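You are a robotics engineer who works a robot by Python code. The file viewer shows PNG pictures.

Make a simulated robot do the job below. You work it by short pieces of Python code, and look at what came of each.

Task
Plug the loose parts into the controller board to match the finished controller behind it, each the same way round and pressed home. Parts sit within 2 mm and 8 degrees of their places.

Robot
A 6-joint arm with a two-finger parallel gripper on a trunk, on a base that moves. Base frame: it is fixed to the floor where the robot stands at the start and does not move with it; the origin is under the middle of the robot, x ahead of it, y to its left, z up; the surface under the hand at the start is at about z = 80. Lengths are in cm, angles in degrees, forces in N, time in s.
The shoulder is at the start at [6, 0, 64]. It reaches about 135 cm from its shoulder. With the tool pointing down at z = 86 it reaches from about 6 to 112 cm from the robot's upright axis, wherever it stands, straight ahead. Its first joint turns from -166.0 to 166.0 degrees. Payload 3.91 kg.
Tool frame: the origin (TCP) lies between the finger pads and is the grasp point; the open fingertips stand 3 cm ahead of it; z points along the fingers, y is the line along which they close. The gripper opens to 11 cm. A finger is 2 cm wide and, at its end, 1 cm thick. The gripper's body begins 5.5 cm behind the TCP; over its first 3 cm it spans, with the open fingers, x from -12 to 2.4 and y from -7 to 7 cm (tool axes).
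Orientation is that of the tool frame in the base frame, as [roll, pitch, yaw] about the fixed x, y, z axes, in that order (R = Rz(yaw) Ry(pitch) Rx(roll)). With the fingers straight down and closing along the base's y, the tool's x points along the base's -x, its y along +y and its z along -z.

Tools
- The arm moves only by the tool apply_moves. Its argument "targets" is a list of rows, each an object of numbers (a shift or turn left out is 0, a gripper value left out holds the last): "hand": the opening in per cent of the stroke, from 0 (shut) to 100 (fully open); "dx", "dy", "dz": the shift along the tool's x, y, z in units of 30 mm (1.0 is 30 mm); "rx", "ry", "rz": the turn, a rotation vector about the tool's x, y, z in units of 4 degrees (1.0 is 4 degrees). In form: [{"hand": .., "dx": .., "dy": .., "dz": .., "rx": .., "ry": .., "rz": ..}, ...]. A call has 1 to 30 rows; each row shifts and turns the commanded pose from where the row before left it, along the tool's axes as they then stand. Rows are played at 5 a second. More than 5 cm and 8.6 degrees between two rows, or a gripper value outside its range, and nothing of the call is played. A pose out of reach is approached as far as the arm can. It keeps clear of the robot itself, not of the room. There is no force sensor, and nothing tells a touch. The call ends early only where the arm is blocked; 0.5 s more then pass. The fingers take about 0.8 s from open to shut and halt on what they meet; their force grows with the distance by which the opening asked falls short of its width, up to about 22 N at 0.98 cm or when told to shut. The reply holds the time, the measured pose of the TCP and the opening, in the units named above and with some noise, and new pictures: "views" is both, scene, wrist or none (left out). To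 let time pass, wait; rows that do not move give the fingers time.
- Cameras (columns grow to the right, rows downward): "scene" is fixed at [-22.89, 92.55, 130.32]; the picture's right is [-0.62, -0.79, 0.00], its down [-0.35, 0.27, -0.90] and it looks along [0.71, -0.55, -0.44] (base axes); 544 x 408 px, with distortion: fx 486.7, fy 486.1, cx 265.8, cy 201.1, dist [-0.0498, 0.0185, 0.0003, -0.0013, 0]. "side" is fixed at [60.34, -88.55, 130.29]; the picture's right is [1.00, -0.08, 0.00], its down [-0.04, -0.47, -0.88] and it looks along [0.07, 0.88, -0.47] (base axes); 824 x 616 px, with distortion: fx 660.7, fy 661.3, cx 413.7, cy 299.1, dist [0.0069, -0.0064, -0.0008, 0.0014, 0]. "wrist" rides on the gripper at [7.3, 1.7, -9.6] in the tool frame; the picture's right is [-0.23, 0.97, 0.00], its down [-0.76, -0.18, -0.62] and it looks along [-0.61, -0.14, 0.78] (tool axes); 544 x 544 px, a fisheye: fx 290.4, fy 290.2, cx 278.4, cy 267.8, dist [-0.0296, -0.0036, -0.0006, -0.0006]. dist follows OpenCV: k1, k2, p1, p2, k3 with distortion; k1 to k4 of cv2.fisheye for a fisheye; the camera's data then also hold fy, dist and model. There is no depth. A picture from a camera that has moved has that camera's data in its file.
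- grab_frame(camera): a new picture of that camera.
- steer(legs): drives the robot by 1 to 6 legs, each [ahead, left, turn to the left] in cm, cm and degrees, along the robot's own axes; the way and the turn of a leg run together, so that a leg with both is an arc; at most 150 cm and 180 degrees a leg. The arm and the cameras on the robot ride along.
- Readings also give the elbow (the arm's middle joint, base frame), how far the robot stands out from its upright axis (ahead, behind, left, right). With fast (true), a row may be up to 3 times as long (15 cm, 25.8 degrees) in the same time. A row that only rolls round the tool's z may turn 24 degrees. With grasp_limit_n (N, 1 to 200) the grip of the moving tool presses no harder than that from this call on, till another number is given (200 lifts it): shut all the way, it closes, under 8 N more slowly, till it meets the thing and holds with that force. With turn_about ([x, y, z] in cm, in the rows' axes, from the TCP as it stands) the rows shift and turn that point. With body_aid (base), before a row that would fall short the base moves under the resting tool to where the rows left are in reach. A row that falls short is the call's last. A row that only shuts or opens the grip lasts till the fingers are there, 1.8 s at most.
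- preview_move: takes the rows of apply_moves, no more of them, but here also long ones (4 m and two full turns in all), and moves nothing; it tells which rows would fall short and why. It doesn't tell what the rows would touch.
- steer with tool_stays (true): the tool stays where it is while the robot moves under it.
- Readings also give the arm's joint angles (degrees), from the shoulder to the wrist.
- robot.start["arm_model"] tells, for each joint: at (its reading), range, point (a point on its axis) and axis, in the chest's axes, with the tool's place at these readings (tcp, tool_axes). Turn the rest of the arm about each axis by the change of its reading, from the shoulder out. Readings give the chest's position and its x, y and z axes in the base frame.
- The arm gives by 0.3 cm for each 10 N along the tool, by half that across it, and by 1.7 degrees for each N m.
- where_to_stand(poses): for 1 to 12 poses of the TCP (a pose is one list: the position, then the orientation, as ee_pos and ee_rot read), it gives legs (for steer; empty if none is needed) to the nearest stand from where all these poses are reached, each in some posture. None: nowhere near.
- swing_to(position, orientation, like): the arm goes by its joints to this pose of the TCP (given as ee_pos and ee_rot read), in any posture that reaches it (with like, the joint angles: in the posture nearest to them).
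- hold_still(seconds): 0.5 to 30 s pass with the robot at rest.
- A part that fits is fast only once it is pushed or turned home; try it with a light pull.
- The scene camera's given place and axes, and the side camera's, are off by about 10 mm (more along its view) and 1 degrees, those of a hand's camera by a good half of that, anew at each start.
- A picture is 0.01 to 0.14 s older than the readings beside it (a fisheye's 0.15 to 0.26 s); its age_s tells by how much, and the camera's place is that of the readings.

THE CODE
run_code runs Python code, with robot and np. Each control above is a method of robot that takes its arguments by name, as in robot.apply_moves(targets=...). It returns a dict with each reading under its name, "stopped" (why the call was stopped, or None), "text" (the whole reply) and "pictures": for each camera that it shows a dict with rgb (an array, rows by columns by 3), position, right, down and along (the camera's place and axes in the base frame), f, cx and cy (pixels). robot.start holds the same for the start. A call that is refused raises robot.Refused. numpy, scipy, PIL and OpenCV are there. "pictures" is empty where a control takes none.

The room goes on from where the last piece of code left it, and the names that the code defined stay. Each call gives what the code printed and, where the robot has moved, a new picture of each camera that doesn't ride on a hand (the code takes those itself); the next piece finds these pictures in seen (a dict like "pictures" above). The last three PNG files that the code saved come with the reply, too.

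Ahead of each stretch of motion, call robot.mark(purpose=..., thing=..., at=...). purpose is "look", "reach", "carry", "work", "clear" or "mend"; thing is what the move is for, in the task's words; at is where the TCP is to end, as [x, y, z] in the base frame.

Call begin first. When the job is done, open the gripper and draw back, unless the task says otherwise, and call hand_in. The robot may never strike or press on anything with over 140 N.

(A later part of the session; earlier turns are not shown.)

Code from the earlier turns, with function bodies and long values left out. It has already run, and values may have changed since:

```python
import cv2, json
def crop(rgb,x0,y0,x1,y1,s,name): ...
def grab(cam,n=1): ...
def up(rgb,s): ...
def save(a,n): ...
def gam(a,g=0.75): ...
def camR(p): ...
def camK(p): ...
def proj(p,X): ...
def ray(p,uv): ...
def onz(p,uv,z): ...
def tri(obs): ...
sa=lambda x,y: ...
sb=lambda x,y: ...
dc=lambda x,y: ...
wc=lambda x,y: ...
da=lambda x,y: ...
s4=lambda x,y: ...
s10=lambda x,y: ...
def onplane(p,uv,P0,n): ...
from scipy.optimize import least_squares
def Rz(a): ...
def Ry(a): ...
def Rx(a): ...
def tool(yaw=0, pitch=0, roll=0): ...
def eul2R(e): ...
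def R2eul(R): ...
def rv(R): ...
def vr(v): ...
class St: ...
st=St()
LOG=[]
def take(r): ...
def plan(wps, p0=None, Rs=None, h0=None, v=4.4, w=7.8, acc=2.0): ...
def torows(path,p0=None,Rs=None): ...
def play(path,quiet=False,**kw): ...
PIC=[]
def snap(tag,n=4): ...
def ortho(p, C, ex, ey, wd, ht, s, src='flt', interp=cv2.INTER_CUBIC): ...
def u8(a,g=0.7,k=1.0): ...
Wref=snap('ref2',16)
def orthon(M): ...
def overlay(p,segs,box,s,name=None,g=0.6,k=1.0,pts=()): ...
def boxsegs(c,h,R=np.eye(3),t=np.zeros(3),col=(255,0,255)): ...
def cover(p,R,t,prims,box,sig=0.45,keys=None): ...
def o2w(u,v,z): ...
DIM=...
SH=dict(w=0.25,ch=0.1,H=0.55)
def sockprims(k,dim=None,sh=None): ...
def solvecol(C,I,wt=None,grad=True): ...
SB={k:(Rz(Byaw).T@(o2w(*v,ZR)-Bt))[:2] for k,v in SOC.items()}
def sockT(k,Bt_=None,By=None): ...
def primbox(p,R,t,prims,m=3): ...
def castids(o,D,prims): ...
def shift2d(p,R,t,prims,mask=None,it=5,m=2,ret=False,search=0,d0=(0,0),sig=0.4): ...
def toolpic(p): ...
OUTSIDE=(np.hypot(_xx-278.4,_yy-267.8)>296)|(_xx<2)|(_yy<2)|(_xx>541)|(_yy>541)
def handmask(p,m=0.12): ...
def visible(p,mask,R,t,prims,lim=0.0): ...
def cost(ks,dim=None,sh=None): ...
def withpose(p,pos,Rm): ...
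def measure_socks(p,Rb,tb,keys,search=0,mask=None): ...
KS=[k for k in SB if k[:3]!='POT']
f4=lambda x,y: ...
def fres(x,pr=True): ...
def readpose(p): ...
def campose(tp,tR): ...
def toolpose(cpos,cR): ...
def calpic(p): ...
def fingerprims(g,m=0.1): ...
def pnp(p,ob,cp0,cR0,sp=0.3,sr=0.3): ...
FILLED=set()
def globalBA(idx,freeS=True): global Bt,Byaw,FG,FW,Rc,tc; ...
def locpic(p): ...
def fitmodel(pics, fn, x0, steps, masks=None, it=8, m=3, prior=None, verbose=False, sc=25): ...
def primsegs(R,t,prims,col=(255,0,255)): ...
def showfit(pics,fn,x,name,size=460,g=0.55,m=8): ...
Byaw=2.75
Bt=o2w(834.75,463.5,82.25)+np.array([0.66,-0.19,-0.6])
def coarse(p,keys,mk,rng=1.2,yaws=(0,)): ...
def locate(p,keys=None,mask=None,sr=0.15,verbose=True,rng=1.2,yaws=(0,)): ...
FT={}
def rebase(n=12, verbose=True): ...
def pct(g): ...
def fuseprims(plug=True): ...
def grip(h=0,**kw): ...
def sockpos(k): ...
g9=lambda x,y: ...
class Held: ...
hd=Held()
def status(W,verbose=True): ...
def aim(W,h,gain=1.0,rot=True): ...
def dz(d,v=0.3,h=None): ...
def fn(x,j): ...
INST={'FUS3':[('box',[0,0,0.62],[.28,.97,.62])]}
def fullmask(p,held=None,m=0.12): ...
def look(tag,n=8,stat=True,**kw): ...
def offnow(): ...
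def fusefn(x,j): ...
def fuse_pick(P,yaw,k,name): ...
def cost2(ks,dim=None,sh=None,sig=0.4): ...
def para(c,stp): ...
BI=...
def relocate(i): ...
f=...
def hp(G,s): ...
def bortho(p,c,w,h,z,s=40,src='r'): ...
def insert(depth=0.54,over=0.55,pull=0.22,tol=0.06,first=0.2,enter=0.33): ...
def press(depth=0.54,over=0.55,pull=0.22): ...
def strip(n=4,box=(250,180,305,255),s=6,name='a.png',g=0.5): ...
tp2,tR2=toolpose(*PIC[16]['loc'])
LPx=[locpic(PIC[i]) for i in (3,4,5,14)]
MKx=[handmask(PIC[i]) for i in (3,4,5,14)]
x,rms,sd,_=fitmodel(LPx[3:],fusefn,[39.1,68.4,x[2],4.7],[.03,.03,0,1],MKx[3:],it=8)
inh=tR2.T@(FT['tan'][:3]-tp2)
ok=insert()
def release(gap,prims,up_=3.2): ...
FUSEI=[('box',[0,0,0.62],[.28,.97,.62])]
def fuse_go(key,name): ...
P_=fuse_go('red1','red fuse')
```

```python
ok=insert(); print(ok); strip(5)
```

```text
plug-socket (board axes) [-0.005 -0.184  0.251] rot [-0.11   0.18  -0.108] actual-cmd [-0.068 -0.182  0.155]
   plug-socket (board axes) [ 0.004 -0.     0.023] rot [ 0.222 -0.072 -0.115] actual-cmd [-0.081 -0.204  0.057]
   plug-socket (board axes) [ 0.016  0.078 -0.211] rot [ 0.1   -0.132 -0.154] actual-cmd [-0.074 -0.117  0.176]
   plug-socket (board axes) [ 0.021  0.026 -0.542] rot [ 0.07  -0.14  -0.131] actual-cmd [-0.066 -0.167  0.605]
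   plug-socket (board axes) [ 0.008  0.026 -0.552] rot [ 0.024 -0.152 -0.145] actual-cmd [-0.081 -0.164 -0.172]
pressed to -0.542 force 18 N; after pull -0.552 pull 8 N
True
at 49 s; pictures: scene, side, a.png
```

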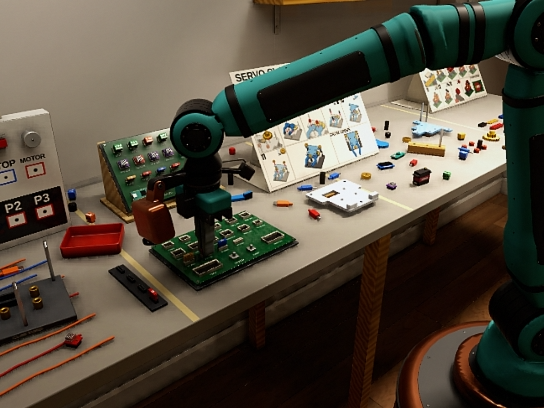

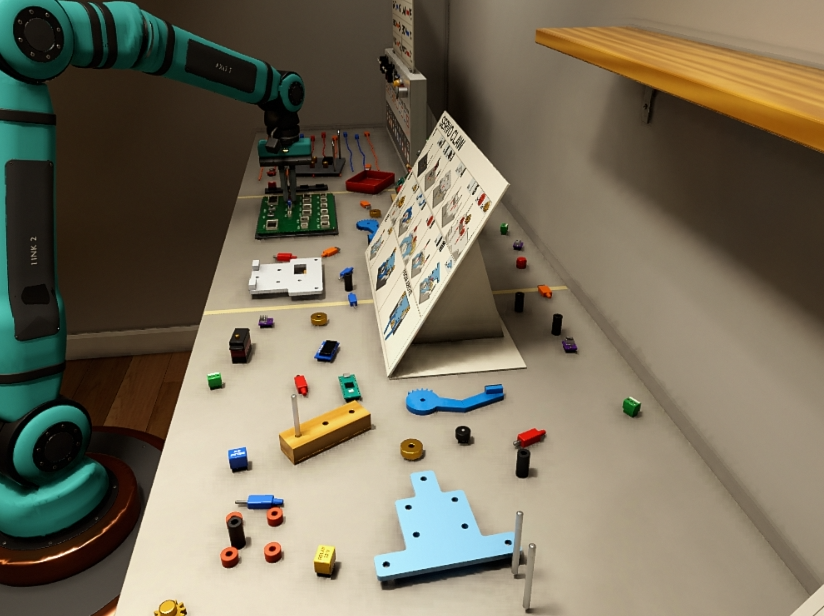

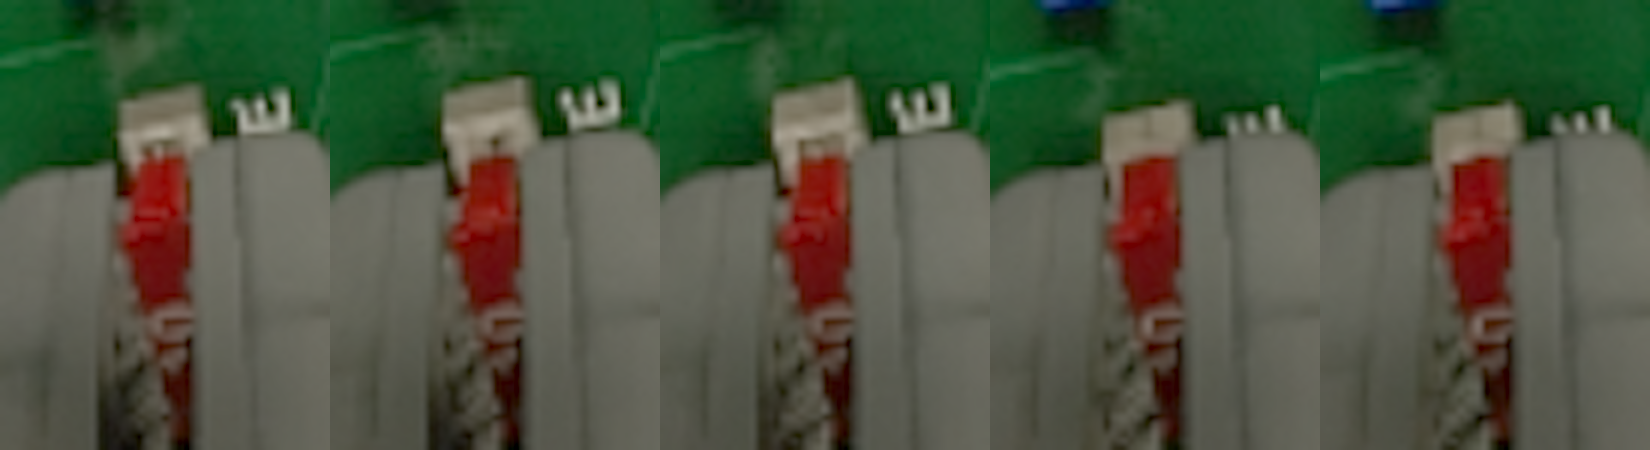

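```python
release(1.5,FUSEI)
P_=fuse_go('red2','second red fuse'); Wd=PIC[-1]; save(u8(up(Wd['flt'][:360],2.5)),'c.png')
fuse_pick(P_,4.6,'FUS4','second red fuse')
```

```text
locate fuse_pre 8 coarse [-0.257  0.137] rms 0.067 tool-read [0.083 0.012 0.055] [-0.076 -0.097  0.055]
[39.075 68.354 82.21   6.347] 10.789527792653894 [0.015 0.007 0.    0.532]
locate at 2 coarse [ 0.113 -0.245] rms 0.008 tool-read [-0.077  0.134 -0.106] [-0.001  0.     0.06 ]
top in tool [ 0.073 -0.152  2.107]
t 55.6 p [39.09 68.4  84.37] err [-0.15  -0.048 -0.012] rot err [-0.008  0.1   -0.1  ] gap 0.44 q [-64.2, 17.7, 0.0, 91.7, 0.1, 70.4, 59.6]
locate gripped 2 coarse [-0.1   -0.005] rms 0.008 tool-read [ 0.06  -0.026 -0.029] [-0.009 -0.003  0.061]
top in tool [ 0.071 -0.064  2.123]
t 59.7 p [44.78 47.36 86.41] err [-0.195 -0.2    0.239] rot err [-0.115  0.295 -0.25 ] gap 0.44 q [-50.8, 3.8, 0.0, 107.6, 0.1, 68.7, -42.0]
locate hover 8 coarse [-0.047 -0.053] rms 0.103 tool-read [ 0.048  0.084 -0.09 ] [-0.051 -0.032 -0.088]
   plug-socket (board axes) [-0.083 -0.113  0.649] rot [-0.198  0.268 -0.275] actual-cmd [-0.178 -0.004  0.099]
at 60 s; pictures: scene, side, b.png, c.png, a.png
```

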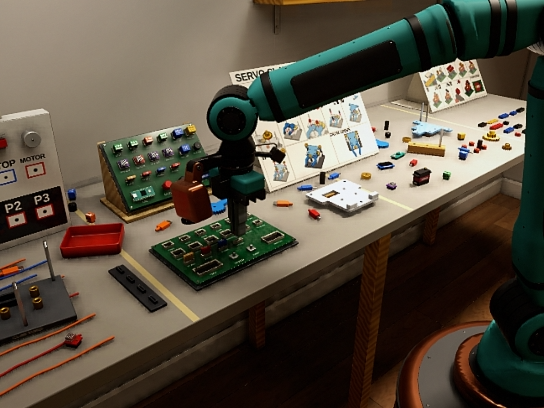

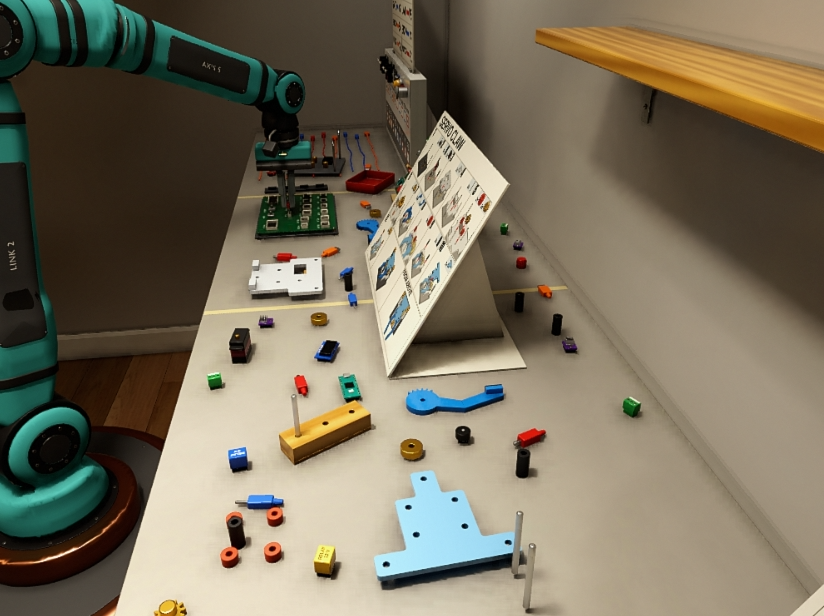

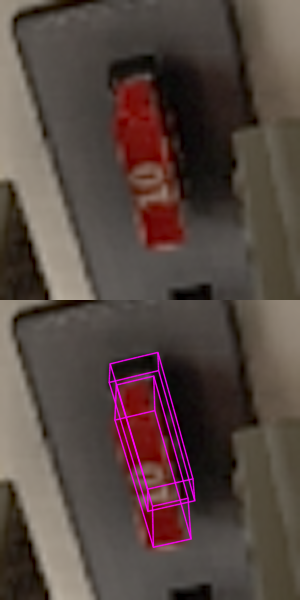

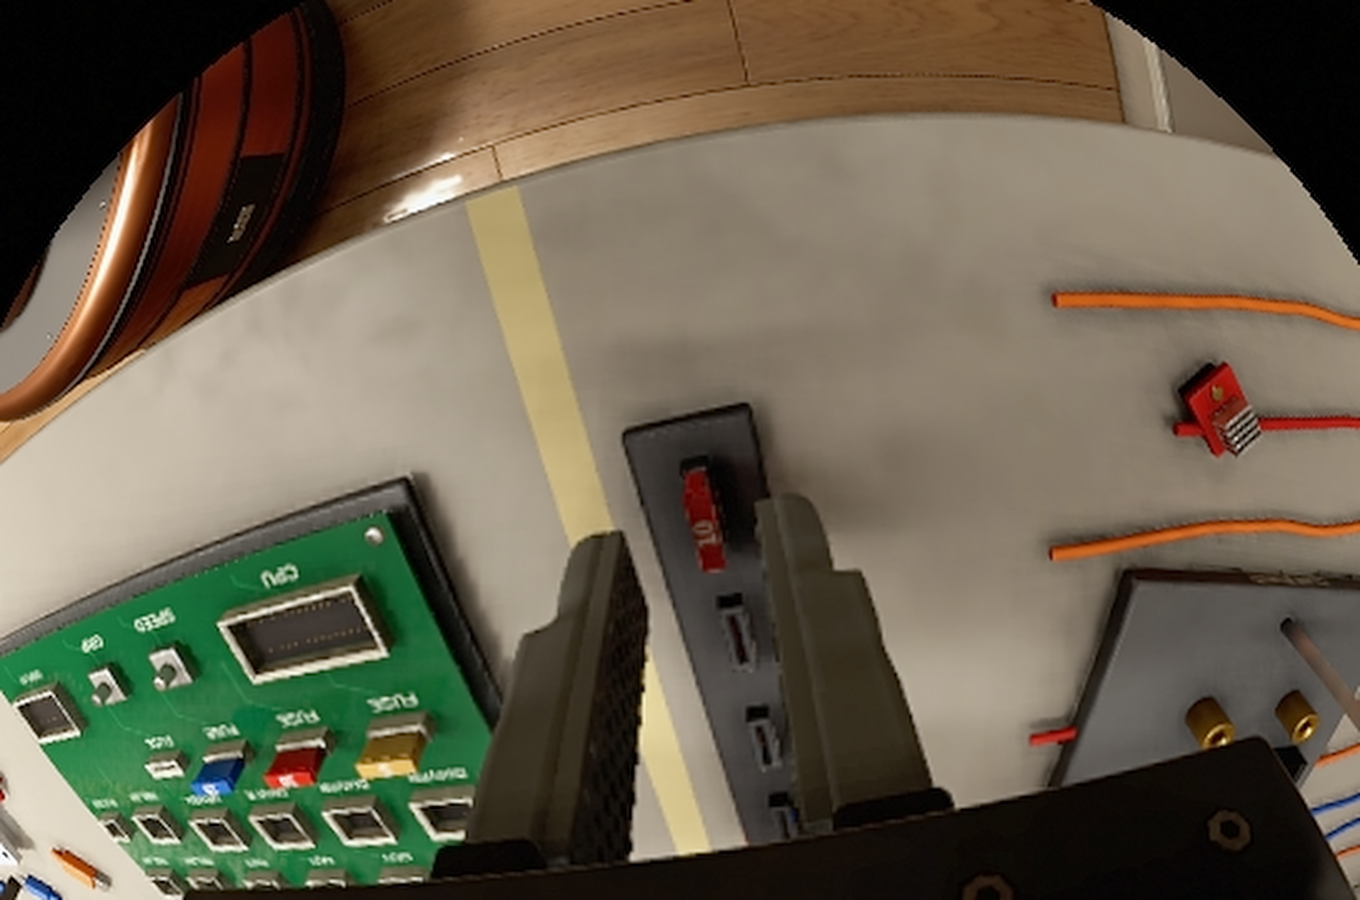

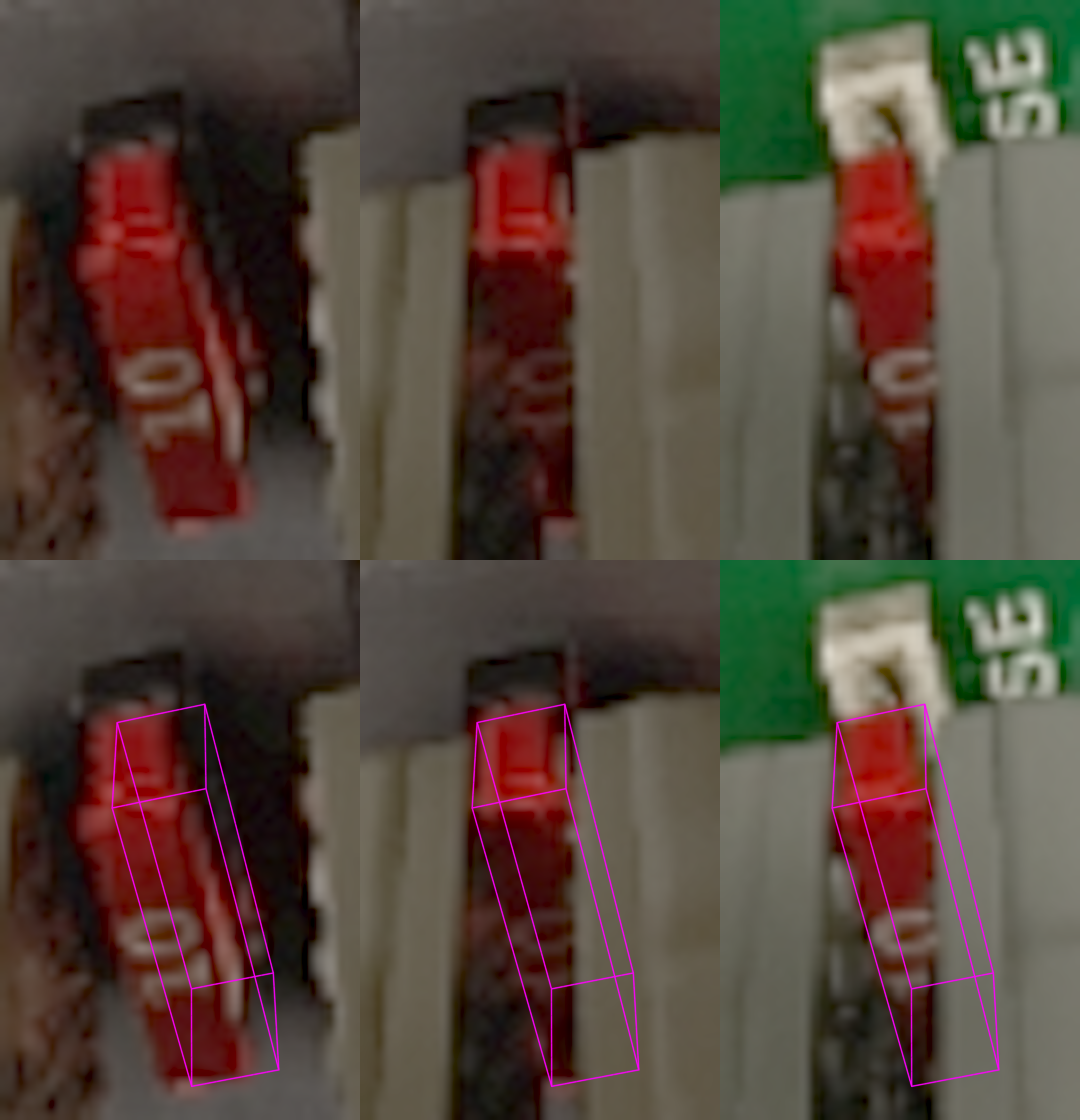

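```python
hd.plug[0]=0.05; hd.plug[1]=-0.025
ok=insert(); print(ok); strip(5)
```

```text
plug-socket (board axes) [0.022 0.026 0.163] rot [0.189 0.013 0.214] actual-cmd [-0.157  0.011  0.062]
   plug-socket (board axes) [ 0.017  0.004 -0.236] rot [0.216 0.188 0.196] actual-cmd [-0.132  0.009  0.156]
   plug-socket (board axes) [ 0.027  0.038 -0.57 ] rot [0.38  0.038 0.203] actual-cmd [-0.134  0.032  0.582]
   plug-socket (board axes) [ 0.023  0.024 -0.596] rot [0.308 0.083 0.219] actual-cmd [-0.135  0.022 -0.184]
pressed to -0.57 force 17 N; after pull -0.596 pull 8 N
True
at 63 s; pictures: scene, side, a.png
```

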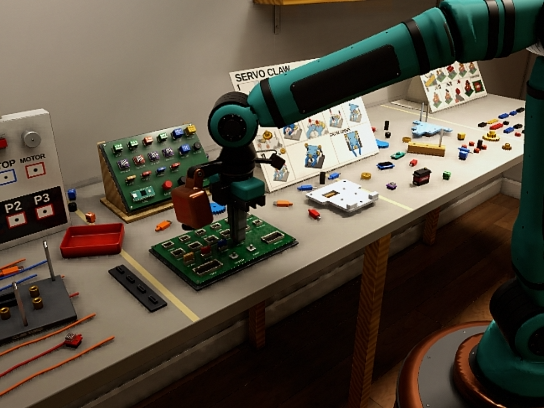

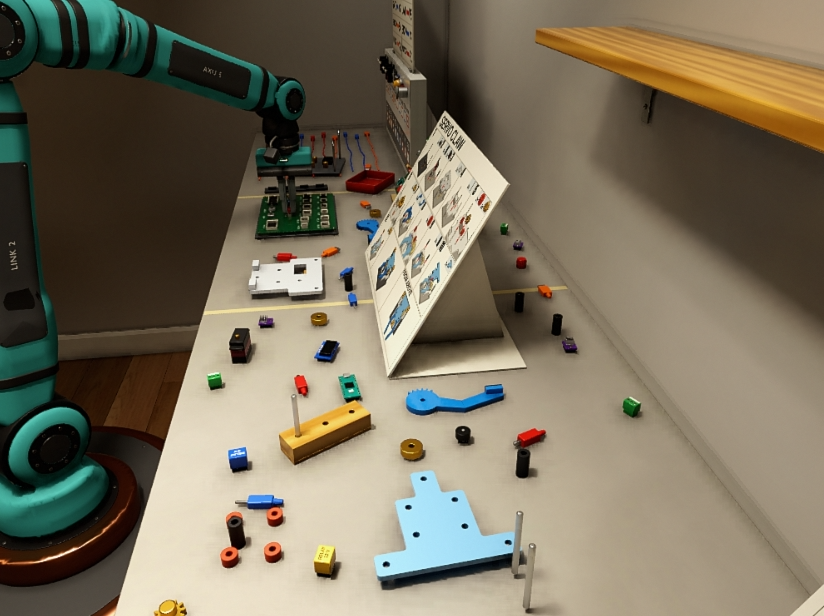

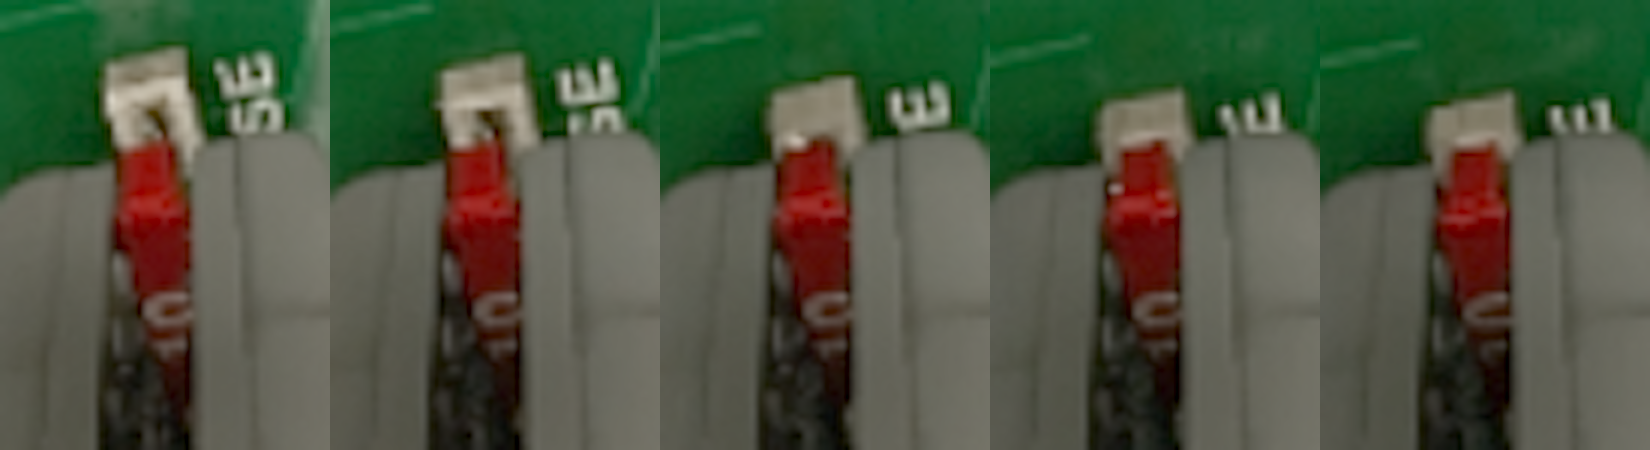

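```python
LB={}
for k in SB:
    bx,hw={'OUT':(4.58,.7),'REL':(4.42,1.1),'DRV':(.69,1.1),'BUZ':(.42,1.12),'FUS':(-2.38,.85),'CPU':(-7.11,.68),'POT':(-7.02,1.08),'DIS':(-6.62,1.1)}[k[:3]]
    if k=='REL3': bx=0.24
    if k=='POT2': hw=.8
    LB['L'+k]=(np.array([bx,SB[k][1]]),hw+0.1)
ZP=-0.6; LS=40
def sockmask(p):
    q=locpic(p); Rb=Rz(Byaw); im=np.zeros((544,544),np.uint8)
    for k in SB:
        h=np.r_[DIM.get(k[:3],[.66,.66]),.3]+[.02,.02,0]; pts=np.array([h*[a,b,c]+[0,0,-.3] for a in(-1,0,1) for b in(-1,0,1) for c in(-1,1)])@Rb.T+sockpos(k)
        cv2.fillConvexPoly(im,cv2.convexHull(np.round(proj(q,pts)*8).astype(np.int32)),1,8,3)
    return im>0
def labpatch(q,mk,k,mar=0.0):
    c,hw=LB[k]; Rb=Rz(Byaw); C=Bt+Rb@np.r_[c,ZP]; q=dict(q); q['r']=q['flt'][...,0]; q['m']=(~mk).astype(np.float32)
    if (C-q['position'])@q['along']<2: return None,None,0
    G=ortho(q,C,-Rb[:,1],-Rb[:,0],2*hw+2*mar,0.7+2*mar,LS,src='r'); M=ortho(q,C,-Rb[:,1],-Rb[:,0],2*hw+2*mar,0.7+2*mar,LS,src='m',interp=cv2.INTER_LINEAR)>0.95
    uv=proj(q,[C,C+Rb[:,0]*.1,C+Rb[:,1]*.1]); sc=np.linalg.svd((uv[1:]-uv[0])*10)[1][-1]
    Mf=M.astype(np.float32); G=(G-cv2.GaussianBlur(G*Mf,(0,0),8)/np.maximum(cv2.GaussianBlur(Mf,(0,0),8),1e-3))*Mf
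    return G,M,sc
TI=[i for i,p in enumerate(PIC) if 'ob' in p and len(p['ob'])>=8 and p['tag'] in('board1','board2','fuse_pre','fuse_hover','hover','mouth','fuse_mouth')]
TM={i:fullmask(PIC[i])|sockmask(PIC[i]) for i in TI}
LT={}
for k in LB:
    acc=0; ws=0
    for i in TI:
        G,M,sc=labpatch(locpic(PIC[i]),TM[i],k)
        if G is None or M.mean()<0.9 or sc<7 or G[M].std()<8: continue
        w=sc**3*M; acc=acc+G/G[M].std()*w; ws=ws+w
    LT[k]=(acc/np.maximum(ws,1e-6)).astype(np.float32) if np.ndim(acc) else None
print([k for k in LT if LT[k] is None])
save(np.vstack([np.hstack([np.pad(np.clip(128+50*LT[k],0,255).astype(np.uint8),((2,2),(0,104-LT[k].shape[1]))) for k in list(LT)[j*10:j*10+10]]) for j in (0,1)]),'b.png')
FP=[i for i,p in enumerate(PIC) if p['tag'] in('fuse_pre',)]; print(FP,TI)
X0=np.array([37.3,82.0,81]); ims=[]
for i in FP[1:]+[FP[-1]+1]:
    q=locpic(PIC[i]); uv=proj(q,X0)[0]; print(i,uv); x0=int(np.clip(uv[0]-30,0,484)); y0=int(np.clip(uv[1]-30,0,484)); print(x0,y0); ims.append(overlay(q,[],(x0,y0,x0+60,y0+60),7,g=0.5))
save(np.hstack(ims),'a.png')
```

```text
[]
[5, 14, 22, 31] [3, 4, 5, 8, 9, 14, 17, 18, 22, 25, 26, 27, 31, 34]
14 [485.565  46.371]
455 16
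22 [490.22  104.427]
460 74
31 [491.791 163.28 ]
461 133
32 [511.295 174.979]
481 144
at 63 s; pictures: b.png, a.png
```

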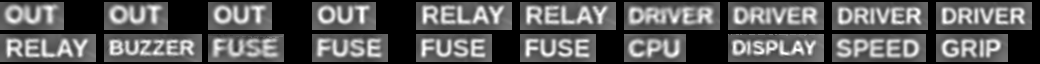

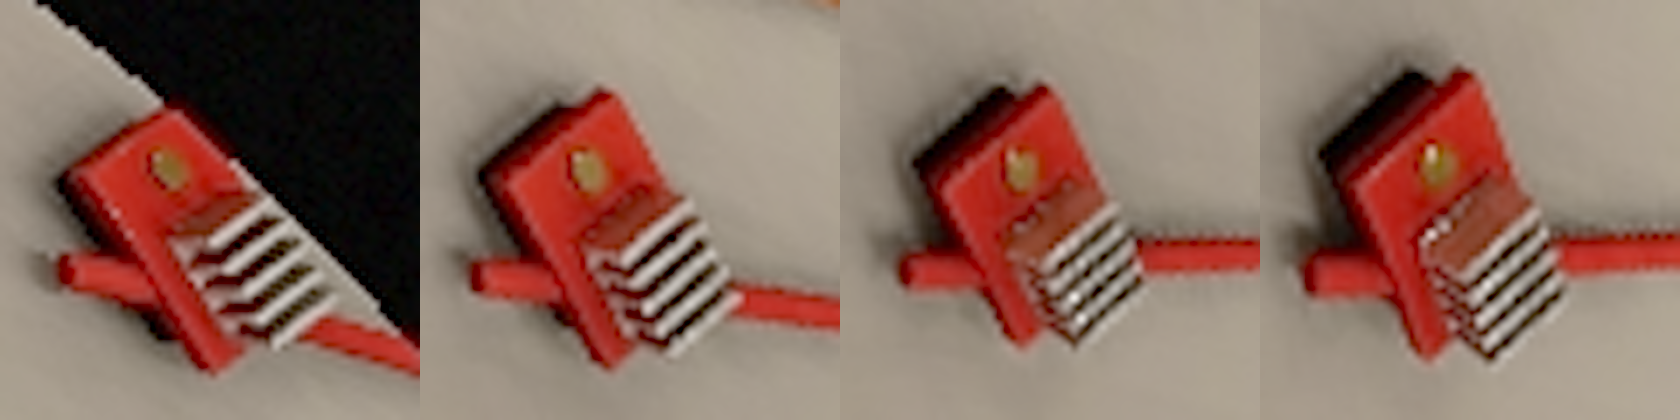

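```python
def measure_labels(q,mk,mar=0.25):
    out={}; Rb=Rz(Byaw)
    for k in LB:
        G,M,sc=labpatch(q,mk,k,mar)
        if G is None or sc<5: continue
        m=int(round(mar*LS)); Mi=M[m:-m,m:-m]
        if Mi.mean()<0.7: continue
        T_=LT[k]; Mf=M.astype(np.float32)
        num=cv2.matchTemplate(G,T_,cv2.TM_CCORR); d1=cv2.matchTemplate(Mf,T_*T_,cv2.TM_CCORR); d2=cv2.matchTemplate(G*G,np.ones_like(T_),cv2.TM_CCORR)
        cc=num/np.sqrt(np.maximum(d1*d2,1e-6)); j,i=np.unravel_index(cc.argmax(),cc.shape)
        if cc.max()<0.62 or min(i,j)==0 or j==cc.shape[0]-1 or i==cc.shape[1]-1: continue
        pb=lambda a,b,c:(a-c)/(2*(a-2*b+c))
        du=(i+pb(*cc[j,i-1:i+2])-(cc.shape[1]-1)/2)/LS; dv=(j+pb(*cc[j-1:j+2,i])-(cc.shape[0]-1)/2)/LS
        uv=proj(q,Bt+Rb@np.r_[LB[k][0]+[-dv,-du],ZP])[0]
        if np.hypot(*(uv-[278,268]))<288: out[k]=(uv,float(cc.max()),sc)
    return out
def lm(k): return Bt+Rz(Byaw)@(np.r_[LB[k][0],ZP] if k[0]=='L' else np.r_[SB[k],0])
def pnp(p,ob,cp0,cR0,sp=0.3,sr=0.3):
    ks=list(ob); X=np.array([lm(k) for k in ks]); U=np.array([ob[k][0] for k in ks])
    f=lambda x:np.r_[((proj(withpose(p,cp0+x[:3],vr(x[3:])@cR0),X)-U)/0.1).ravel(),x[:3]/sp,x[3:]/sr]
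    s=least_squares(f,np.zeros(6),loss='cauchy',f_scale=2.0,x0_=None) if False else least_squares(f,least_squares(f,np.zeros(6),loss='soft_l1').x,loss='cauchy',f_scale=2.0)
    return cp0+s.x[:3],vr(s.x[3:])@cR0,np.sqrt(np.median(s.fun[:-6]**2))*0.148
def coarse(p,keys,mk,rng=1.2,yaws=(0,)):
    s=20; best=None; q=dict(p); q['m']=(~mk).astype(np.float32); q['r']=p['flt'][...,0]
    u=(np.arange(26*s)-(26*s-1)/2)/s; v=(np.arange(19*s)-(19*s-1)/2)/s; Y,X=np.meshgrid(-u,-v); Tm=np.zeros_like(X,np.float32); Tl=np.zeros_like(Tm)
    for k in keys:
        a,b=DIM[k[:3]]; du,dv=np.abs(X-SB[k][0]),np.abs(Y-SB[k][1]); Tm[(du<a)&(dv<b)&((du>a-.2)|(dv>b-.2))]=1
    Tm-=cv2.GaussianBlur(Tm,(0,0),5)
    for k in LB:
        T_=cv2.GaussianBlur(LT[k],(0,0),0.8); Tl+=0.35*cv2.remap(T_,(-(Y-LB[k][0][1])*LS+(T_.shape[1]-1)/2).astype(np.float32),(-(X-LB[k][0][0])*LS+(T_.shape[0]-1)/2).astype(np.float32),cv2.INTER_LINEAR)
    for dy in yaws:
        Rb=Rz(Byaw+dy); w,h=26+2*rng,19+2*rng; cc=0
        for z,T_ in((0,Tm),(ZP,Tl)):
            G=ortho(q,Bt+[0,0,z],-Rb[:,1],-Rb[:,0],w,h,s,src='r',interp=cv2.INTER_LINEAR); Mk=cv2.erode(ortho(q,Bt+[0,0,z],-Rb[:,1],-Rb[:,0],w,h,s,src='m',interp=cv2.INTER_LINEAR),np.ones((7,7)))
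            cc=cc+cv2.matchTemplate(np.clip(G-cv2.GaussianBlur(G,(0,0),5),-60,60)*Mk,T_,cv2.TM_CCORR)
        j,i=np.unravel_index(cc.argmax(),cc.shape); d=Rb@np.array([-(j-(cc.shape[0]-1)/2)/s,-(i-(cc.shape[1]-1)/2)/s,0])
        if best is None or cc.max()>best[0]: best=(cc.max(),d,dy)
    return best
def locate(p,keys=None,mask=None,sr=0.15,verbose=True,rng=0.8,yaws=(0,),socks=True):
    keys=[k for k in (keys or KS) if k not in FILLED] if socks else []; cp0,cR0=campose(*readpose(p)); p.pop('loc',None)
    mk=fullmask(p,hd.body)
    _,d,dy=coarse(withpose(p,cp0,cR0),keys,mk,rng,yaws); cp0=Bt+Rz(-dy)@(cp0-Bt-d); cR0=Rz(-dy)@cR0; cp_,cR_=cp0,cR0
    for rep in range(3):
        p['loc']=(cp_,cR_); q=locpic(p)
        if rep<2: mk=fullmask(p,hd.body); mk2=mk|sockmask(p)
        ob=measure_socks(q,Rz(Byaw),Bt,keys,search=(3,1,0)[rep],mask=mk); ob.update(measure_labels(q,mk2,0.3 if rep==0 else 0.15))
        if len(ob)<2: p.pop('loc'); print('locate: too few marks'); return readpose(p)
        cp_,cR_,e=pnp(p,ob,cp0,cR0,sp=0.5,sr=sr)
    p['ob']=ob; p['loc']=(cp_,cR_); tp,tR=toolpose(cp_,cR_); rp,rR=readpose(p)
    if verbose or e>0.15 or len(ob)<5: print('locate',p['tag'],'socks',sum(k[0]!='L' for k in ob),'labels',sum(k[0]=='L' for k in ob),'coarse',d[:2],'rms',round(e,3),'tool-read',tp-rp,rv(tR@rR.T))
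    return tp,tR
def look(tag,n=8,stat=True,**kw):
    W=snap(tag,n); locate(W,**kw)
    if stat: status(W)
    return W
p=dict(PIC[-1]); print(toolpose(*p['loc'])[0]); print(locate(p,socks=False)[0]); print(locate(p)[0])
DI=[14,22,31]; LPd=[locpic(PIC[i]) for i in DI]; offs=[(455,16),(460,74),(461,133)]
cs=[[(175,105),(187,90),(203,86)],[(75,180),(75,185),(100,185)],[(215,372),(192,367),(190,345)]]
C3=[tri([(LPd[j],np.array(offs[j])+(np.array(c[j])+.5)/7-.5) for j in range(3)]) for c in cs]
for c in C3: print(c)
```

```text
[44.873 47.643 85.026]
locate pull socks 0 labels 9 coarse [ 0.005 -0.1  ] rms 0.059 tool-read [ 0.001  0.1   -0.064] [ 0.189 -0.022  0.012]
[44.864 47.627 85.037]
locate pull socks 7 labels 9 coarse [ 0.005 -0.1  ] rms 0.061 tool-read [ 0.002  0.102 -0.063] [ 0.15  -0.025 -0.017]
[44.865 47.629 85.037]
(array([36.201, 82.065, 80.48 ]), [array([-0.1, -0. ]), array([-0.2,  0.1]), array([ 0.2, -0. ])])
(array([37.27 , 80.828, 80.446]), [array([0. , 0.1]), array([ 0.7, -0.2]), array([-0.7,  0.1])])
(array([38.793, 82.145, 80.63 ]), [array([0.1, 0.1]), array([ 0.5, -0.1]), array([-0.5,  0. ])])
at 63 s; pictures: none, as the robot has not moved
```

```python
def tape_y(p,z,x0=46):
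    q=locpic(p); G=ortho(q,[x0,64.8,z],Rz(3.8)[:,1],Rz(3.8)[:,0],3.4,5,50); pr=(G[...,0]-G[...,2]).mean(0)/G[...,0].mean(0); pr=pr-np.percentile(pr,15); h=pr.max()/2
    i=np.nonzero(pr>h)[0]; a,b=i[0],i[-1]; ea=a-(pr[a]-h)/(pr[a]-pr[a-1]); eb=b+(pr[b]-h)/(pr[b]-pr[min(b+1,len(pr)-1)]+1e-9); return ((ea+eb)/2-(len(pr)-1)/2)/50,(eb-ea)/50
for z in (79.6,79.8,80.0,80.2): print(z,[np.round(tape_y(PIC[i],z),3) for i in (3,4,5,14)])
def drvprims(a=.8,b=1.02,t=.3,hp=.6,yc=.35,ha=.45,hb=.5,hh=.6):
    return [('box',[0,0,hp+t/2],[a,b,t/2]),('box',[0,0,hp/2],[.7,.9,hp/2]),('box',[0,yc,hp+t+hh/2],[ha,hb,hh/2])]
fn=lambda x,j:(Rz(x[3]),x[:3],drvprims(*x[4:]))
ctr=(C3[0][0]+C3[2][0])/2; d=C3[2][0]-C3[1][0]; yaw=np.degrees(np.arctan2(d[1],d[0]))-90
x,rms,sd,_=fitmodel(LPd,fn,np.r_[ctr[:2],79.65,yaw,.8,1.02,.3,.6,.35,.45,.5,.6],[.03,.03,.03,1,.03,.03,.04,.04,.03,.03,.03,.04],[OUTSIDE]*3,it=10); print(x,rms,sd)
showfit(LPd,fn,x,'a.png')
```

```text
79.6 [array([0.948, 1.391]), array([0.907, 1.28 ]), array([0.821, 1.275]), array([0.811, 1.297])]
79.8 [array([0.812, 1.379]), array([0.853, 1.267]), array([0.863, 1.26 ]), array([0.87 , 1.282])]
80.0 [array([0.677, 1.368]), array([0.799, 1.255]), array([0.905, 1.245]), array([0.929, 1.266])]
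80.2 [array([0.541, 1.356]), array([0.745, 1.242]), array([0.947, 1.23 ]), array([0.988, 1.25 ])]
[ 37.502  81.993  79.488 -51.097   0.835   1.054   0.266   0.958   0.279   0.521   0.538   0.713] 22.759295662466954 [0.004 0.013 0.018 0.245 0.005 0.005 0.016 0.017 0.01  0.008 0.008 0.017]
at 63 s; pictures: a.png
```

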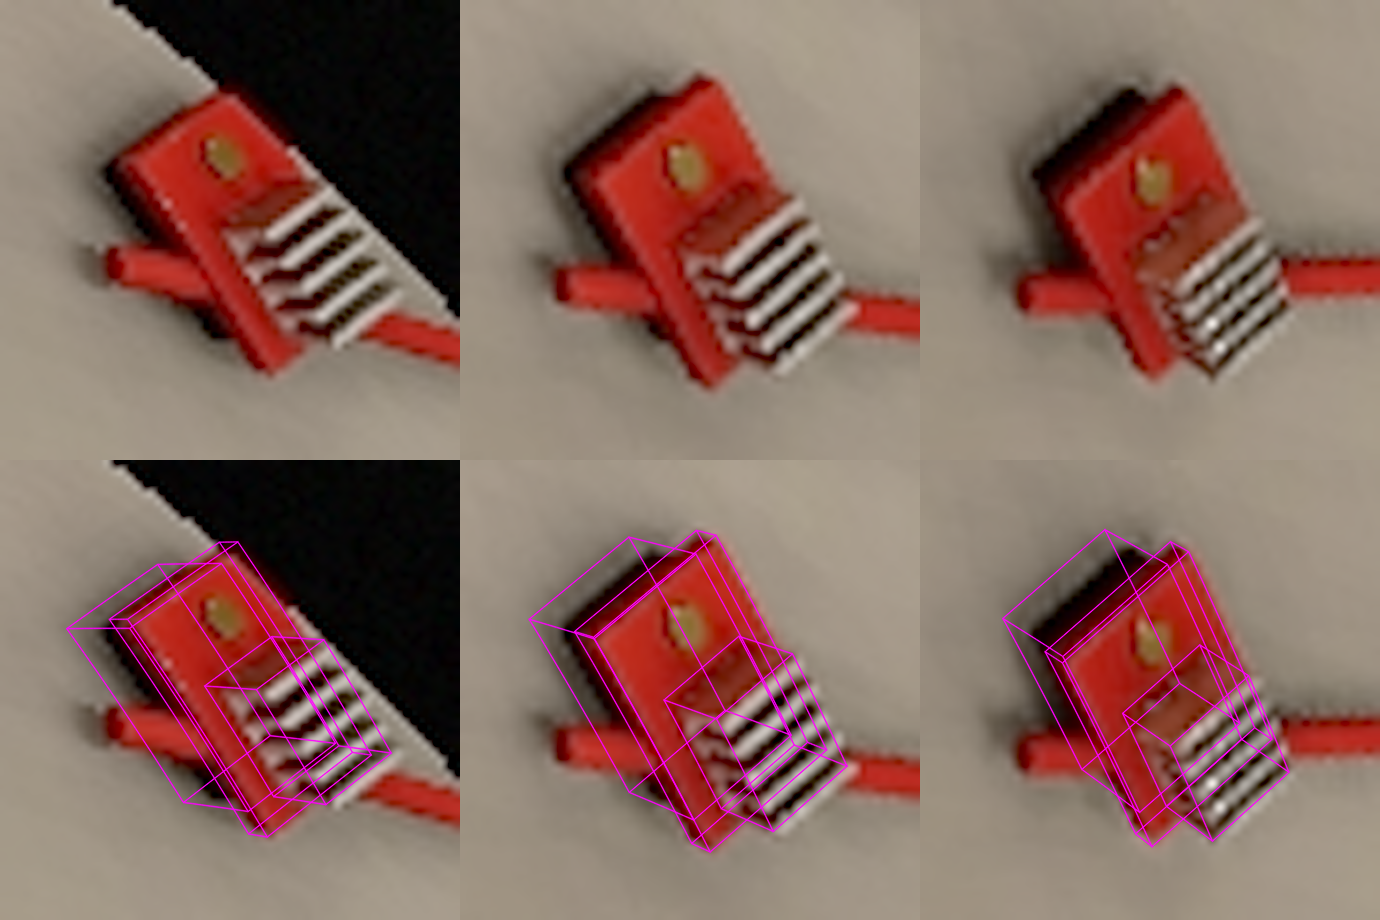

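```python
ZT=79.75
k25=lambda u,v:(np.array([u,v])+.5)/2.5-.5
ob={'LPOT2':(k25(639,118),),'LPOT1':(k25(782,94),),'LFUS4':(k25(679,263),),'LFUS1':(k25(1043,221),),'LBUZ1':(k25(463,412),),'LREL3':(k25(572,374),),'LOUT4':(k25(730,480),),'LOUT1':(k25(1062,430),)}
q=calpic(Wref); Rref=Rz(3.8)@Ry(-55); Tr=Rz(Byaw)@Rref.T
cp_=Bt+[0,0,ZP]+Tr@(q['position']-[75,47,88]); cR_=Tr@camR(q)
cp_,cR_,e=pnp(Wref,ob,cp_,cR_,sp=5,sr=10); print(e)
for rep in range(3):
    ob=measure_labels(withpose(Wref,cp_,cR_),handmask(Wref),0.3 if rep==0 else 0.15); cp_,cR_,e=pnp(Wref,ob,cp_,cR_,sp=5,sr=10); print(len(ob),e,cp_-Bt)
QR=withpose(Wref,cp_,cR_); Tw=camR(q)@cR_.T; REFT=lambda X:q['position']+Tw@(X-cp_); RefCorners=np.array([REFT(Bt+Rz(Byaw)@[a*8,b*11.5,ZP]) for a in(-1,1) for b in(-1,1)]); print(RefCorners)
MR=[handmask(Wref)]
def fitref(keys,mk,x0,steps,name=None):
    fn=lambda x,j:(Rz(Byaw),sockpos(keys[j]),mk(x))
    x,rms,sd,_=fitmodel([QR]*len(keys),fn,x0,steps,MR*len(keys),it=10,m=1); print(keys,x,round(rms,1),sd)
    return x,showfit([QR]*len(keys),fn,x,name,size=250,m=5)
def topbox(a,b,top,bot,c=(0,0)): return ('box',[c[0],c[1],(top+bot)/2],[a,b,(top-bot)/2])
def rim(ty): return topbox(*DIM[ty],0,-.6)
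x,i1=fitref(['FUS1','FUS2','FUS3','FUS4'],lambda x:[topbox(x[0],x[1],x[2],0.05),rim('FUS')],[.26,.95,1.2],[.02,.02,.04])
x,i2=fitref(['DRV1','DRV2','DRV3','DRV4'],lambda x:[topbox(x[0],x[1],x[2],x[2]-x[3]),rim('DRV'),topbox(.5,.5,x[2]+x[4],x[2],(0,x[5]))],[.8,1.03,.5,.28,.7,.3],[.02,.02,.04,.04,.04,.03])
x,i3=fitref(['REL1','REL2','REL3'],lambda x:[topbox(x[0],x[1],x[2],x[3]),rim('REL')],[.8,.98,1.8,.2],[.02,.02,.04,.04])
x,i4=fitref(['OUT1','OUT3','OUT4'],lambda x:[topbox(x[0],x[1],x[2],x[3]),rim('OUT')],[.65,.85,1.4,.1],[.02,.02,.04,.04])
x,i5=fitref(['CPU1'],lambda x:[topbox(x[0],x[1],x[2],x[2]-.28),rim('CPU')],[1.05,2.5,.5],[.02,.02,.04])
x,i6=fitref(['DIS1'],lambda x:[topbox(x[0],x[1],x[2],x[2]-.28),rim('DIS'),topbox(.8,1.9,x[2]+x[3],x[2],(x[4],0))],[1.25,2.3,.5,.2,.2],[.02,.02,.04,.04,.03])
x,i7=fitref(['BUZ1'],lambda x:[('cyl',[0,0,(x[1]+x[2])/2],x[0],(x[1]-x[2])/2),rim('BUZ')],[.8,1.2,.1],[.02,.04,.04])
x,i8=fitref(['POT1','POT2'],lambda x:[('cyl',[0,0,(x[1]+x[2])/2],x[0],(x[1]-x[2])/2)],[.9,1.3,-.1],[.02,.04,.04])
save(np.hstack([i1[:,:500],i2]),'a.png'); save(np.hstack([i3,i4]),'b.png'); save(np.hstack([i5,i6,i7,i8]),'c.png')
```

```text
0.17410414741462502
20 0.09173233120550384 [-2.451 -1.502 20.751]
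20 0.08436210983798655 [-2.454 -1.501 20.752]
20 0.08427402065699652 [-2.454 -1.502 20.752]
[[69.344 36.422 82.357]
 [68.171 59.392 82.37 ]
 [79.612 36.939 94.616]
 [78.439 59.909 94.63 ]]
['FUS1', 'FUS2', 'FUS3', 'FUS4'] [0.273 0.936 1.279] 27.5 [0.002 0.004 0.01 ]
['DRV1', 'DRV2', 'DRV3', 'DRV4'] [0.796 0.901 0.742 0.87  0.524 0.329] 31.6 [0.004 0.005 0.013 1.265 0.018 0.003]
['REL1', 'REL2', 'REL3'] [ 0.741  0.928  1.648 -0.12 ] 33.1 [0.002 0.002 0.005 1.265]
['OUT1', 'OUT3', 'OUT4'] [ 0.711  0.786  1.554 -0.06 ] 37.4 [0.003 0.003 0.007 1.265]
['CPU1'] [1.04  2.583 0.525] 24.1 [0.008 0.007 0.017]
['DIS1'] [1.197 2.206 0.274 0.238 0.156] 18.1 [0.005 0.007 0.018 0.026 0.005]
['BUZ1'] [ 0.872  1.221 -1.468] 15.7 [0.006 0.023 0.051]
['POT1', 'POT2'] [ 0.851  1.397 -0.198] 11.3 [0.004 0.025 0.141]
at 63 s; pictures: a.png, b.png, c.png
```

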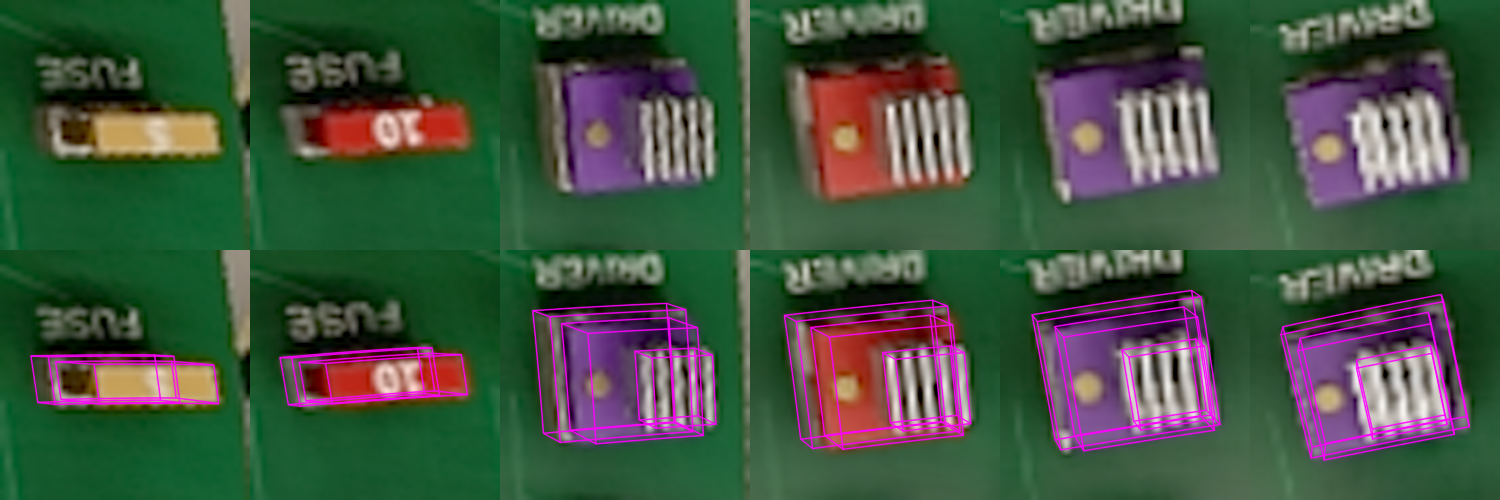

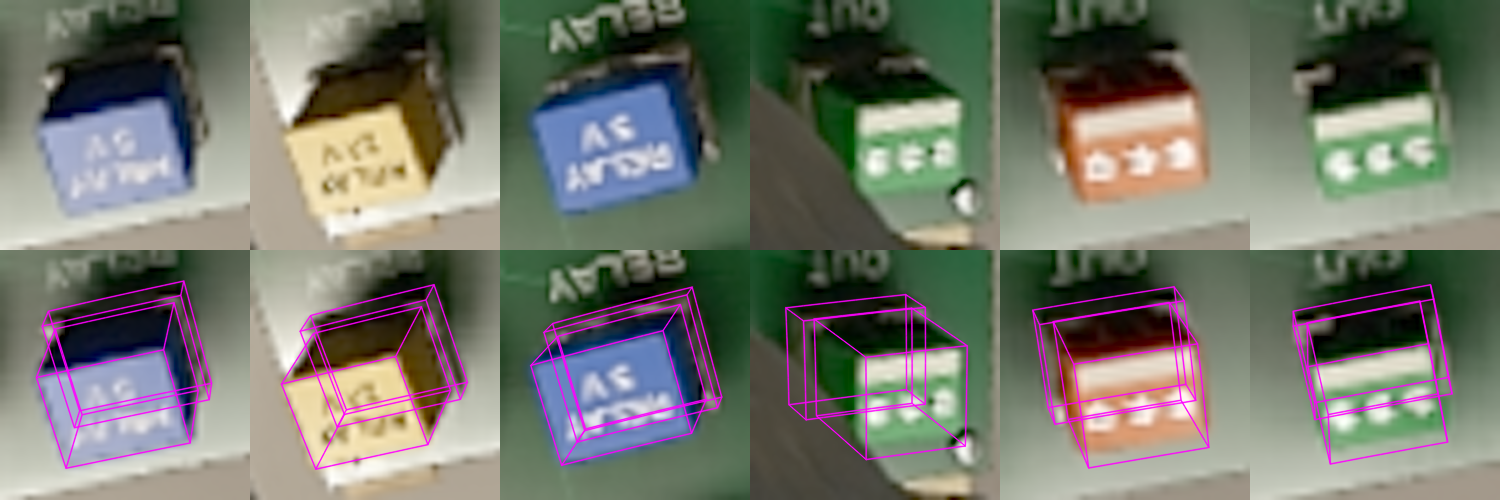

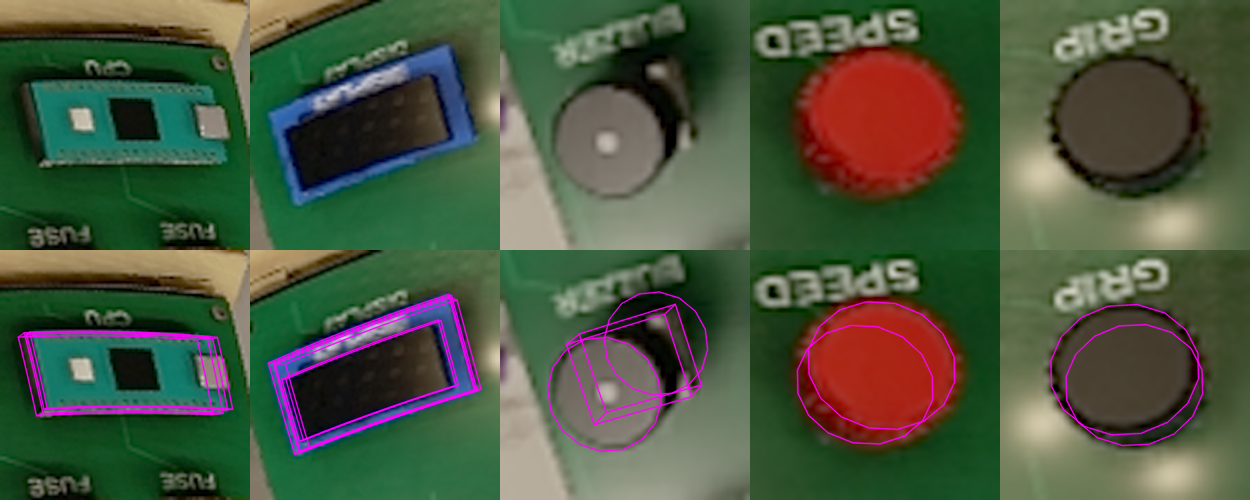

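```python
ims=[overlay(locpic(PIC[i]),[],(400,120,544,330),3.5,g=0.5) for i in (5,14,22,31)]
save(np.hstack(ims[:3]),'a.png')
S2=grab('scene',4); D2=grab('side',4)
save(np.hstack([gam(up(S2['rgb'][225:385,0:130],5)),gam(up(D2['rgb'][120:200,255:355],10))]),'b.png')
```

```text
at 63 s; pictures: a.png, b.png
```

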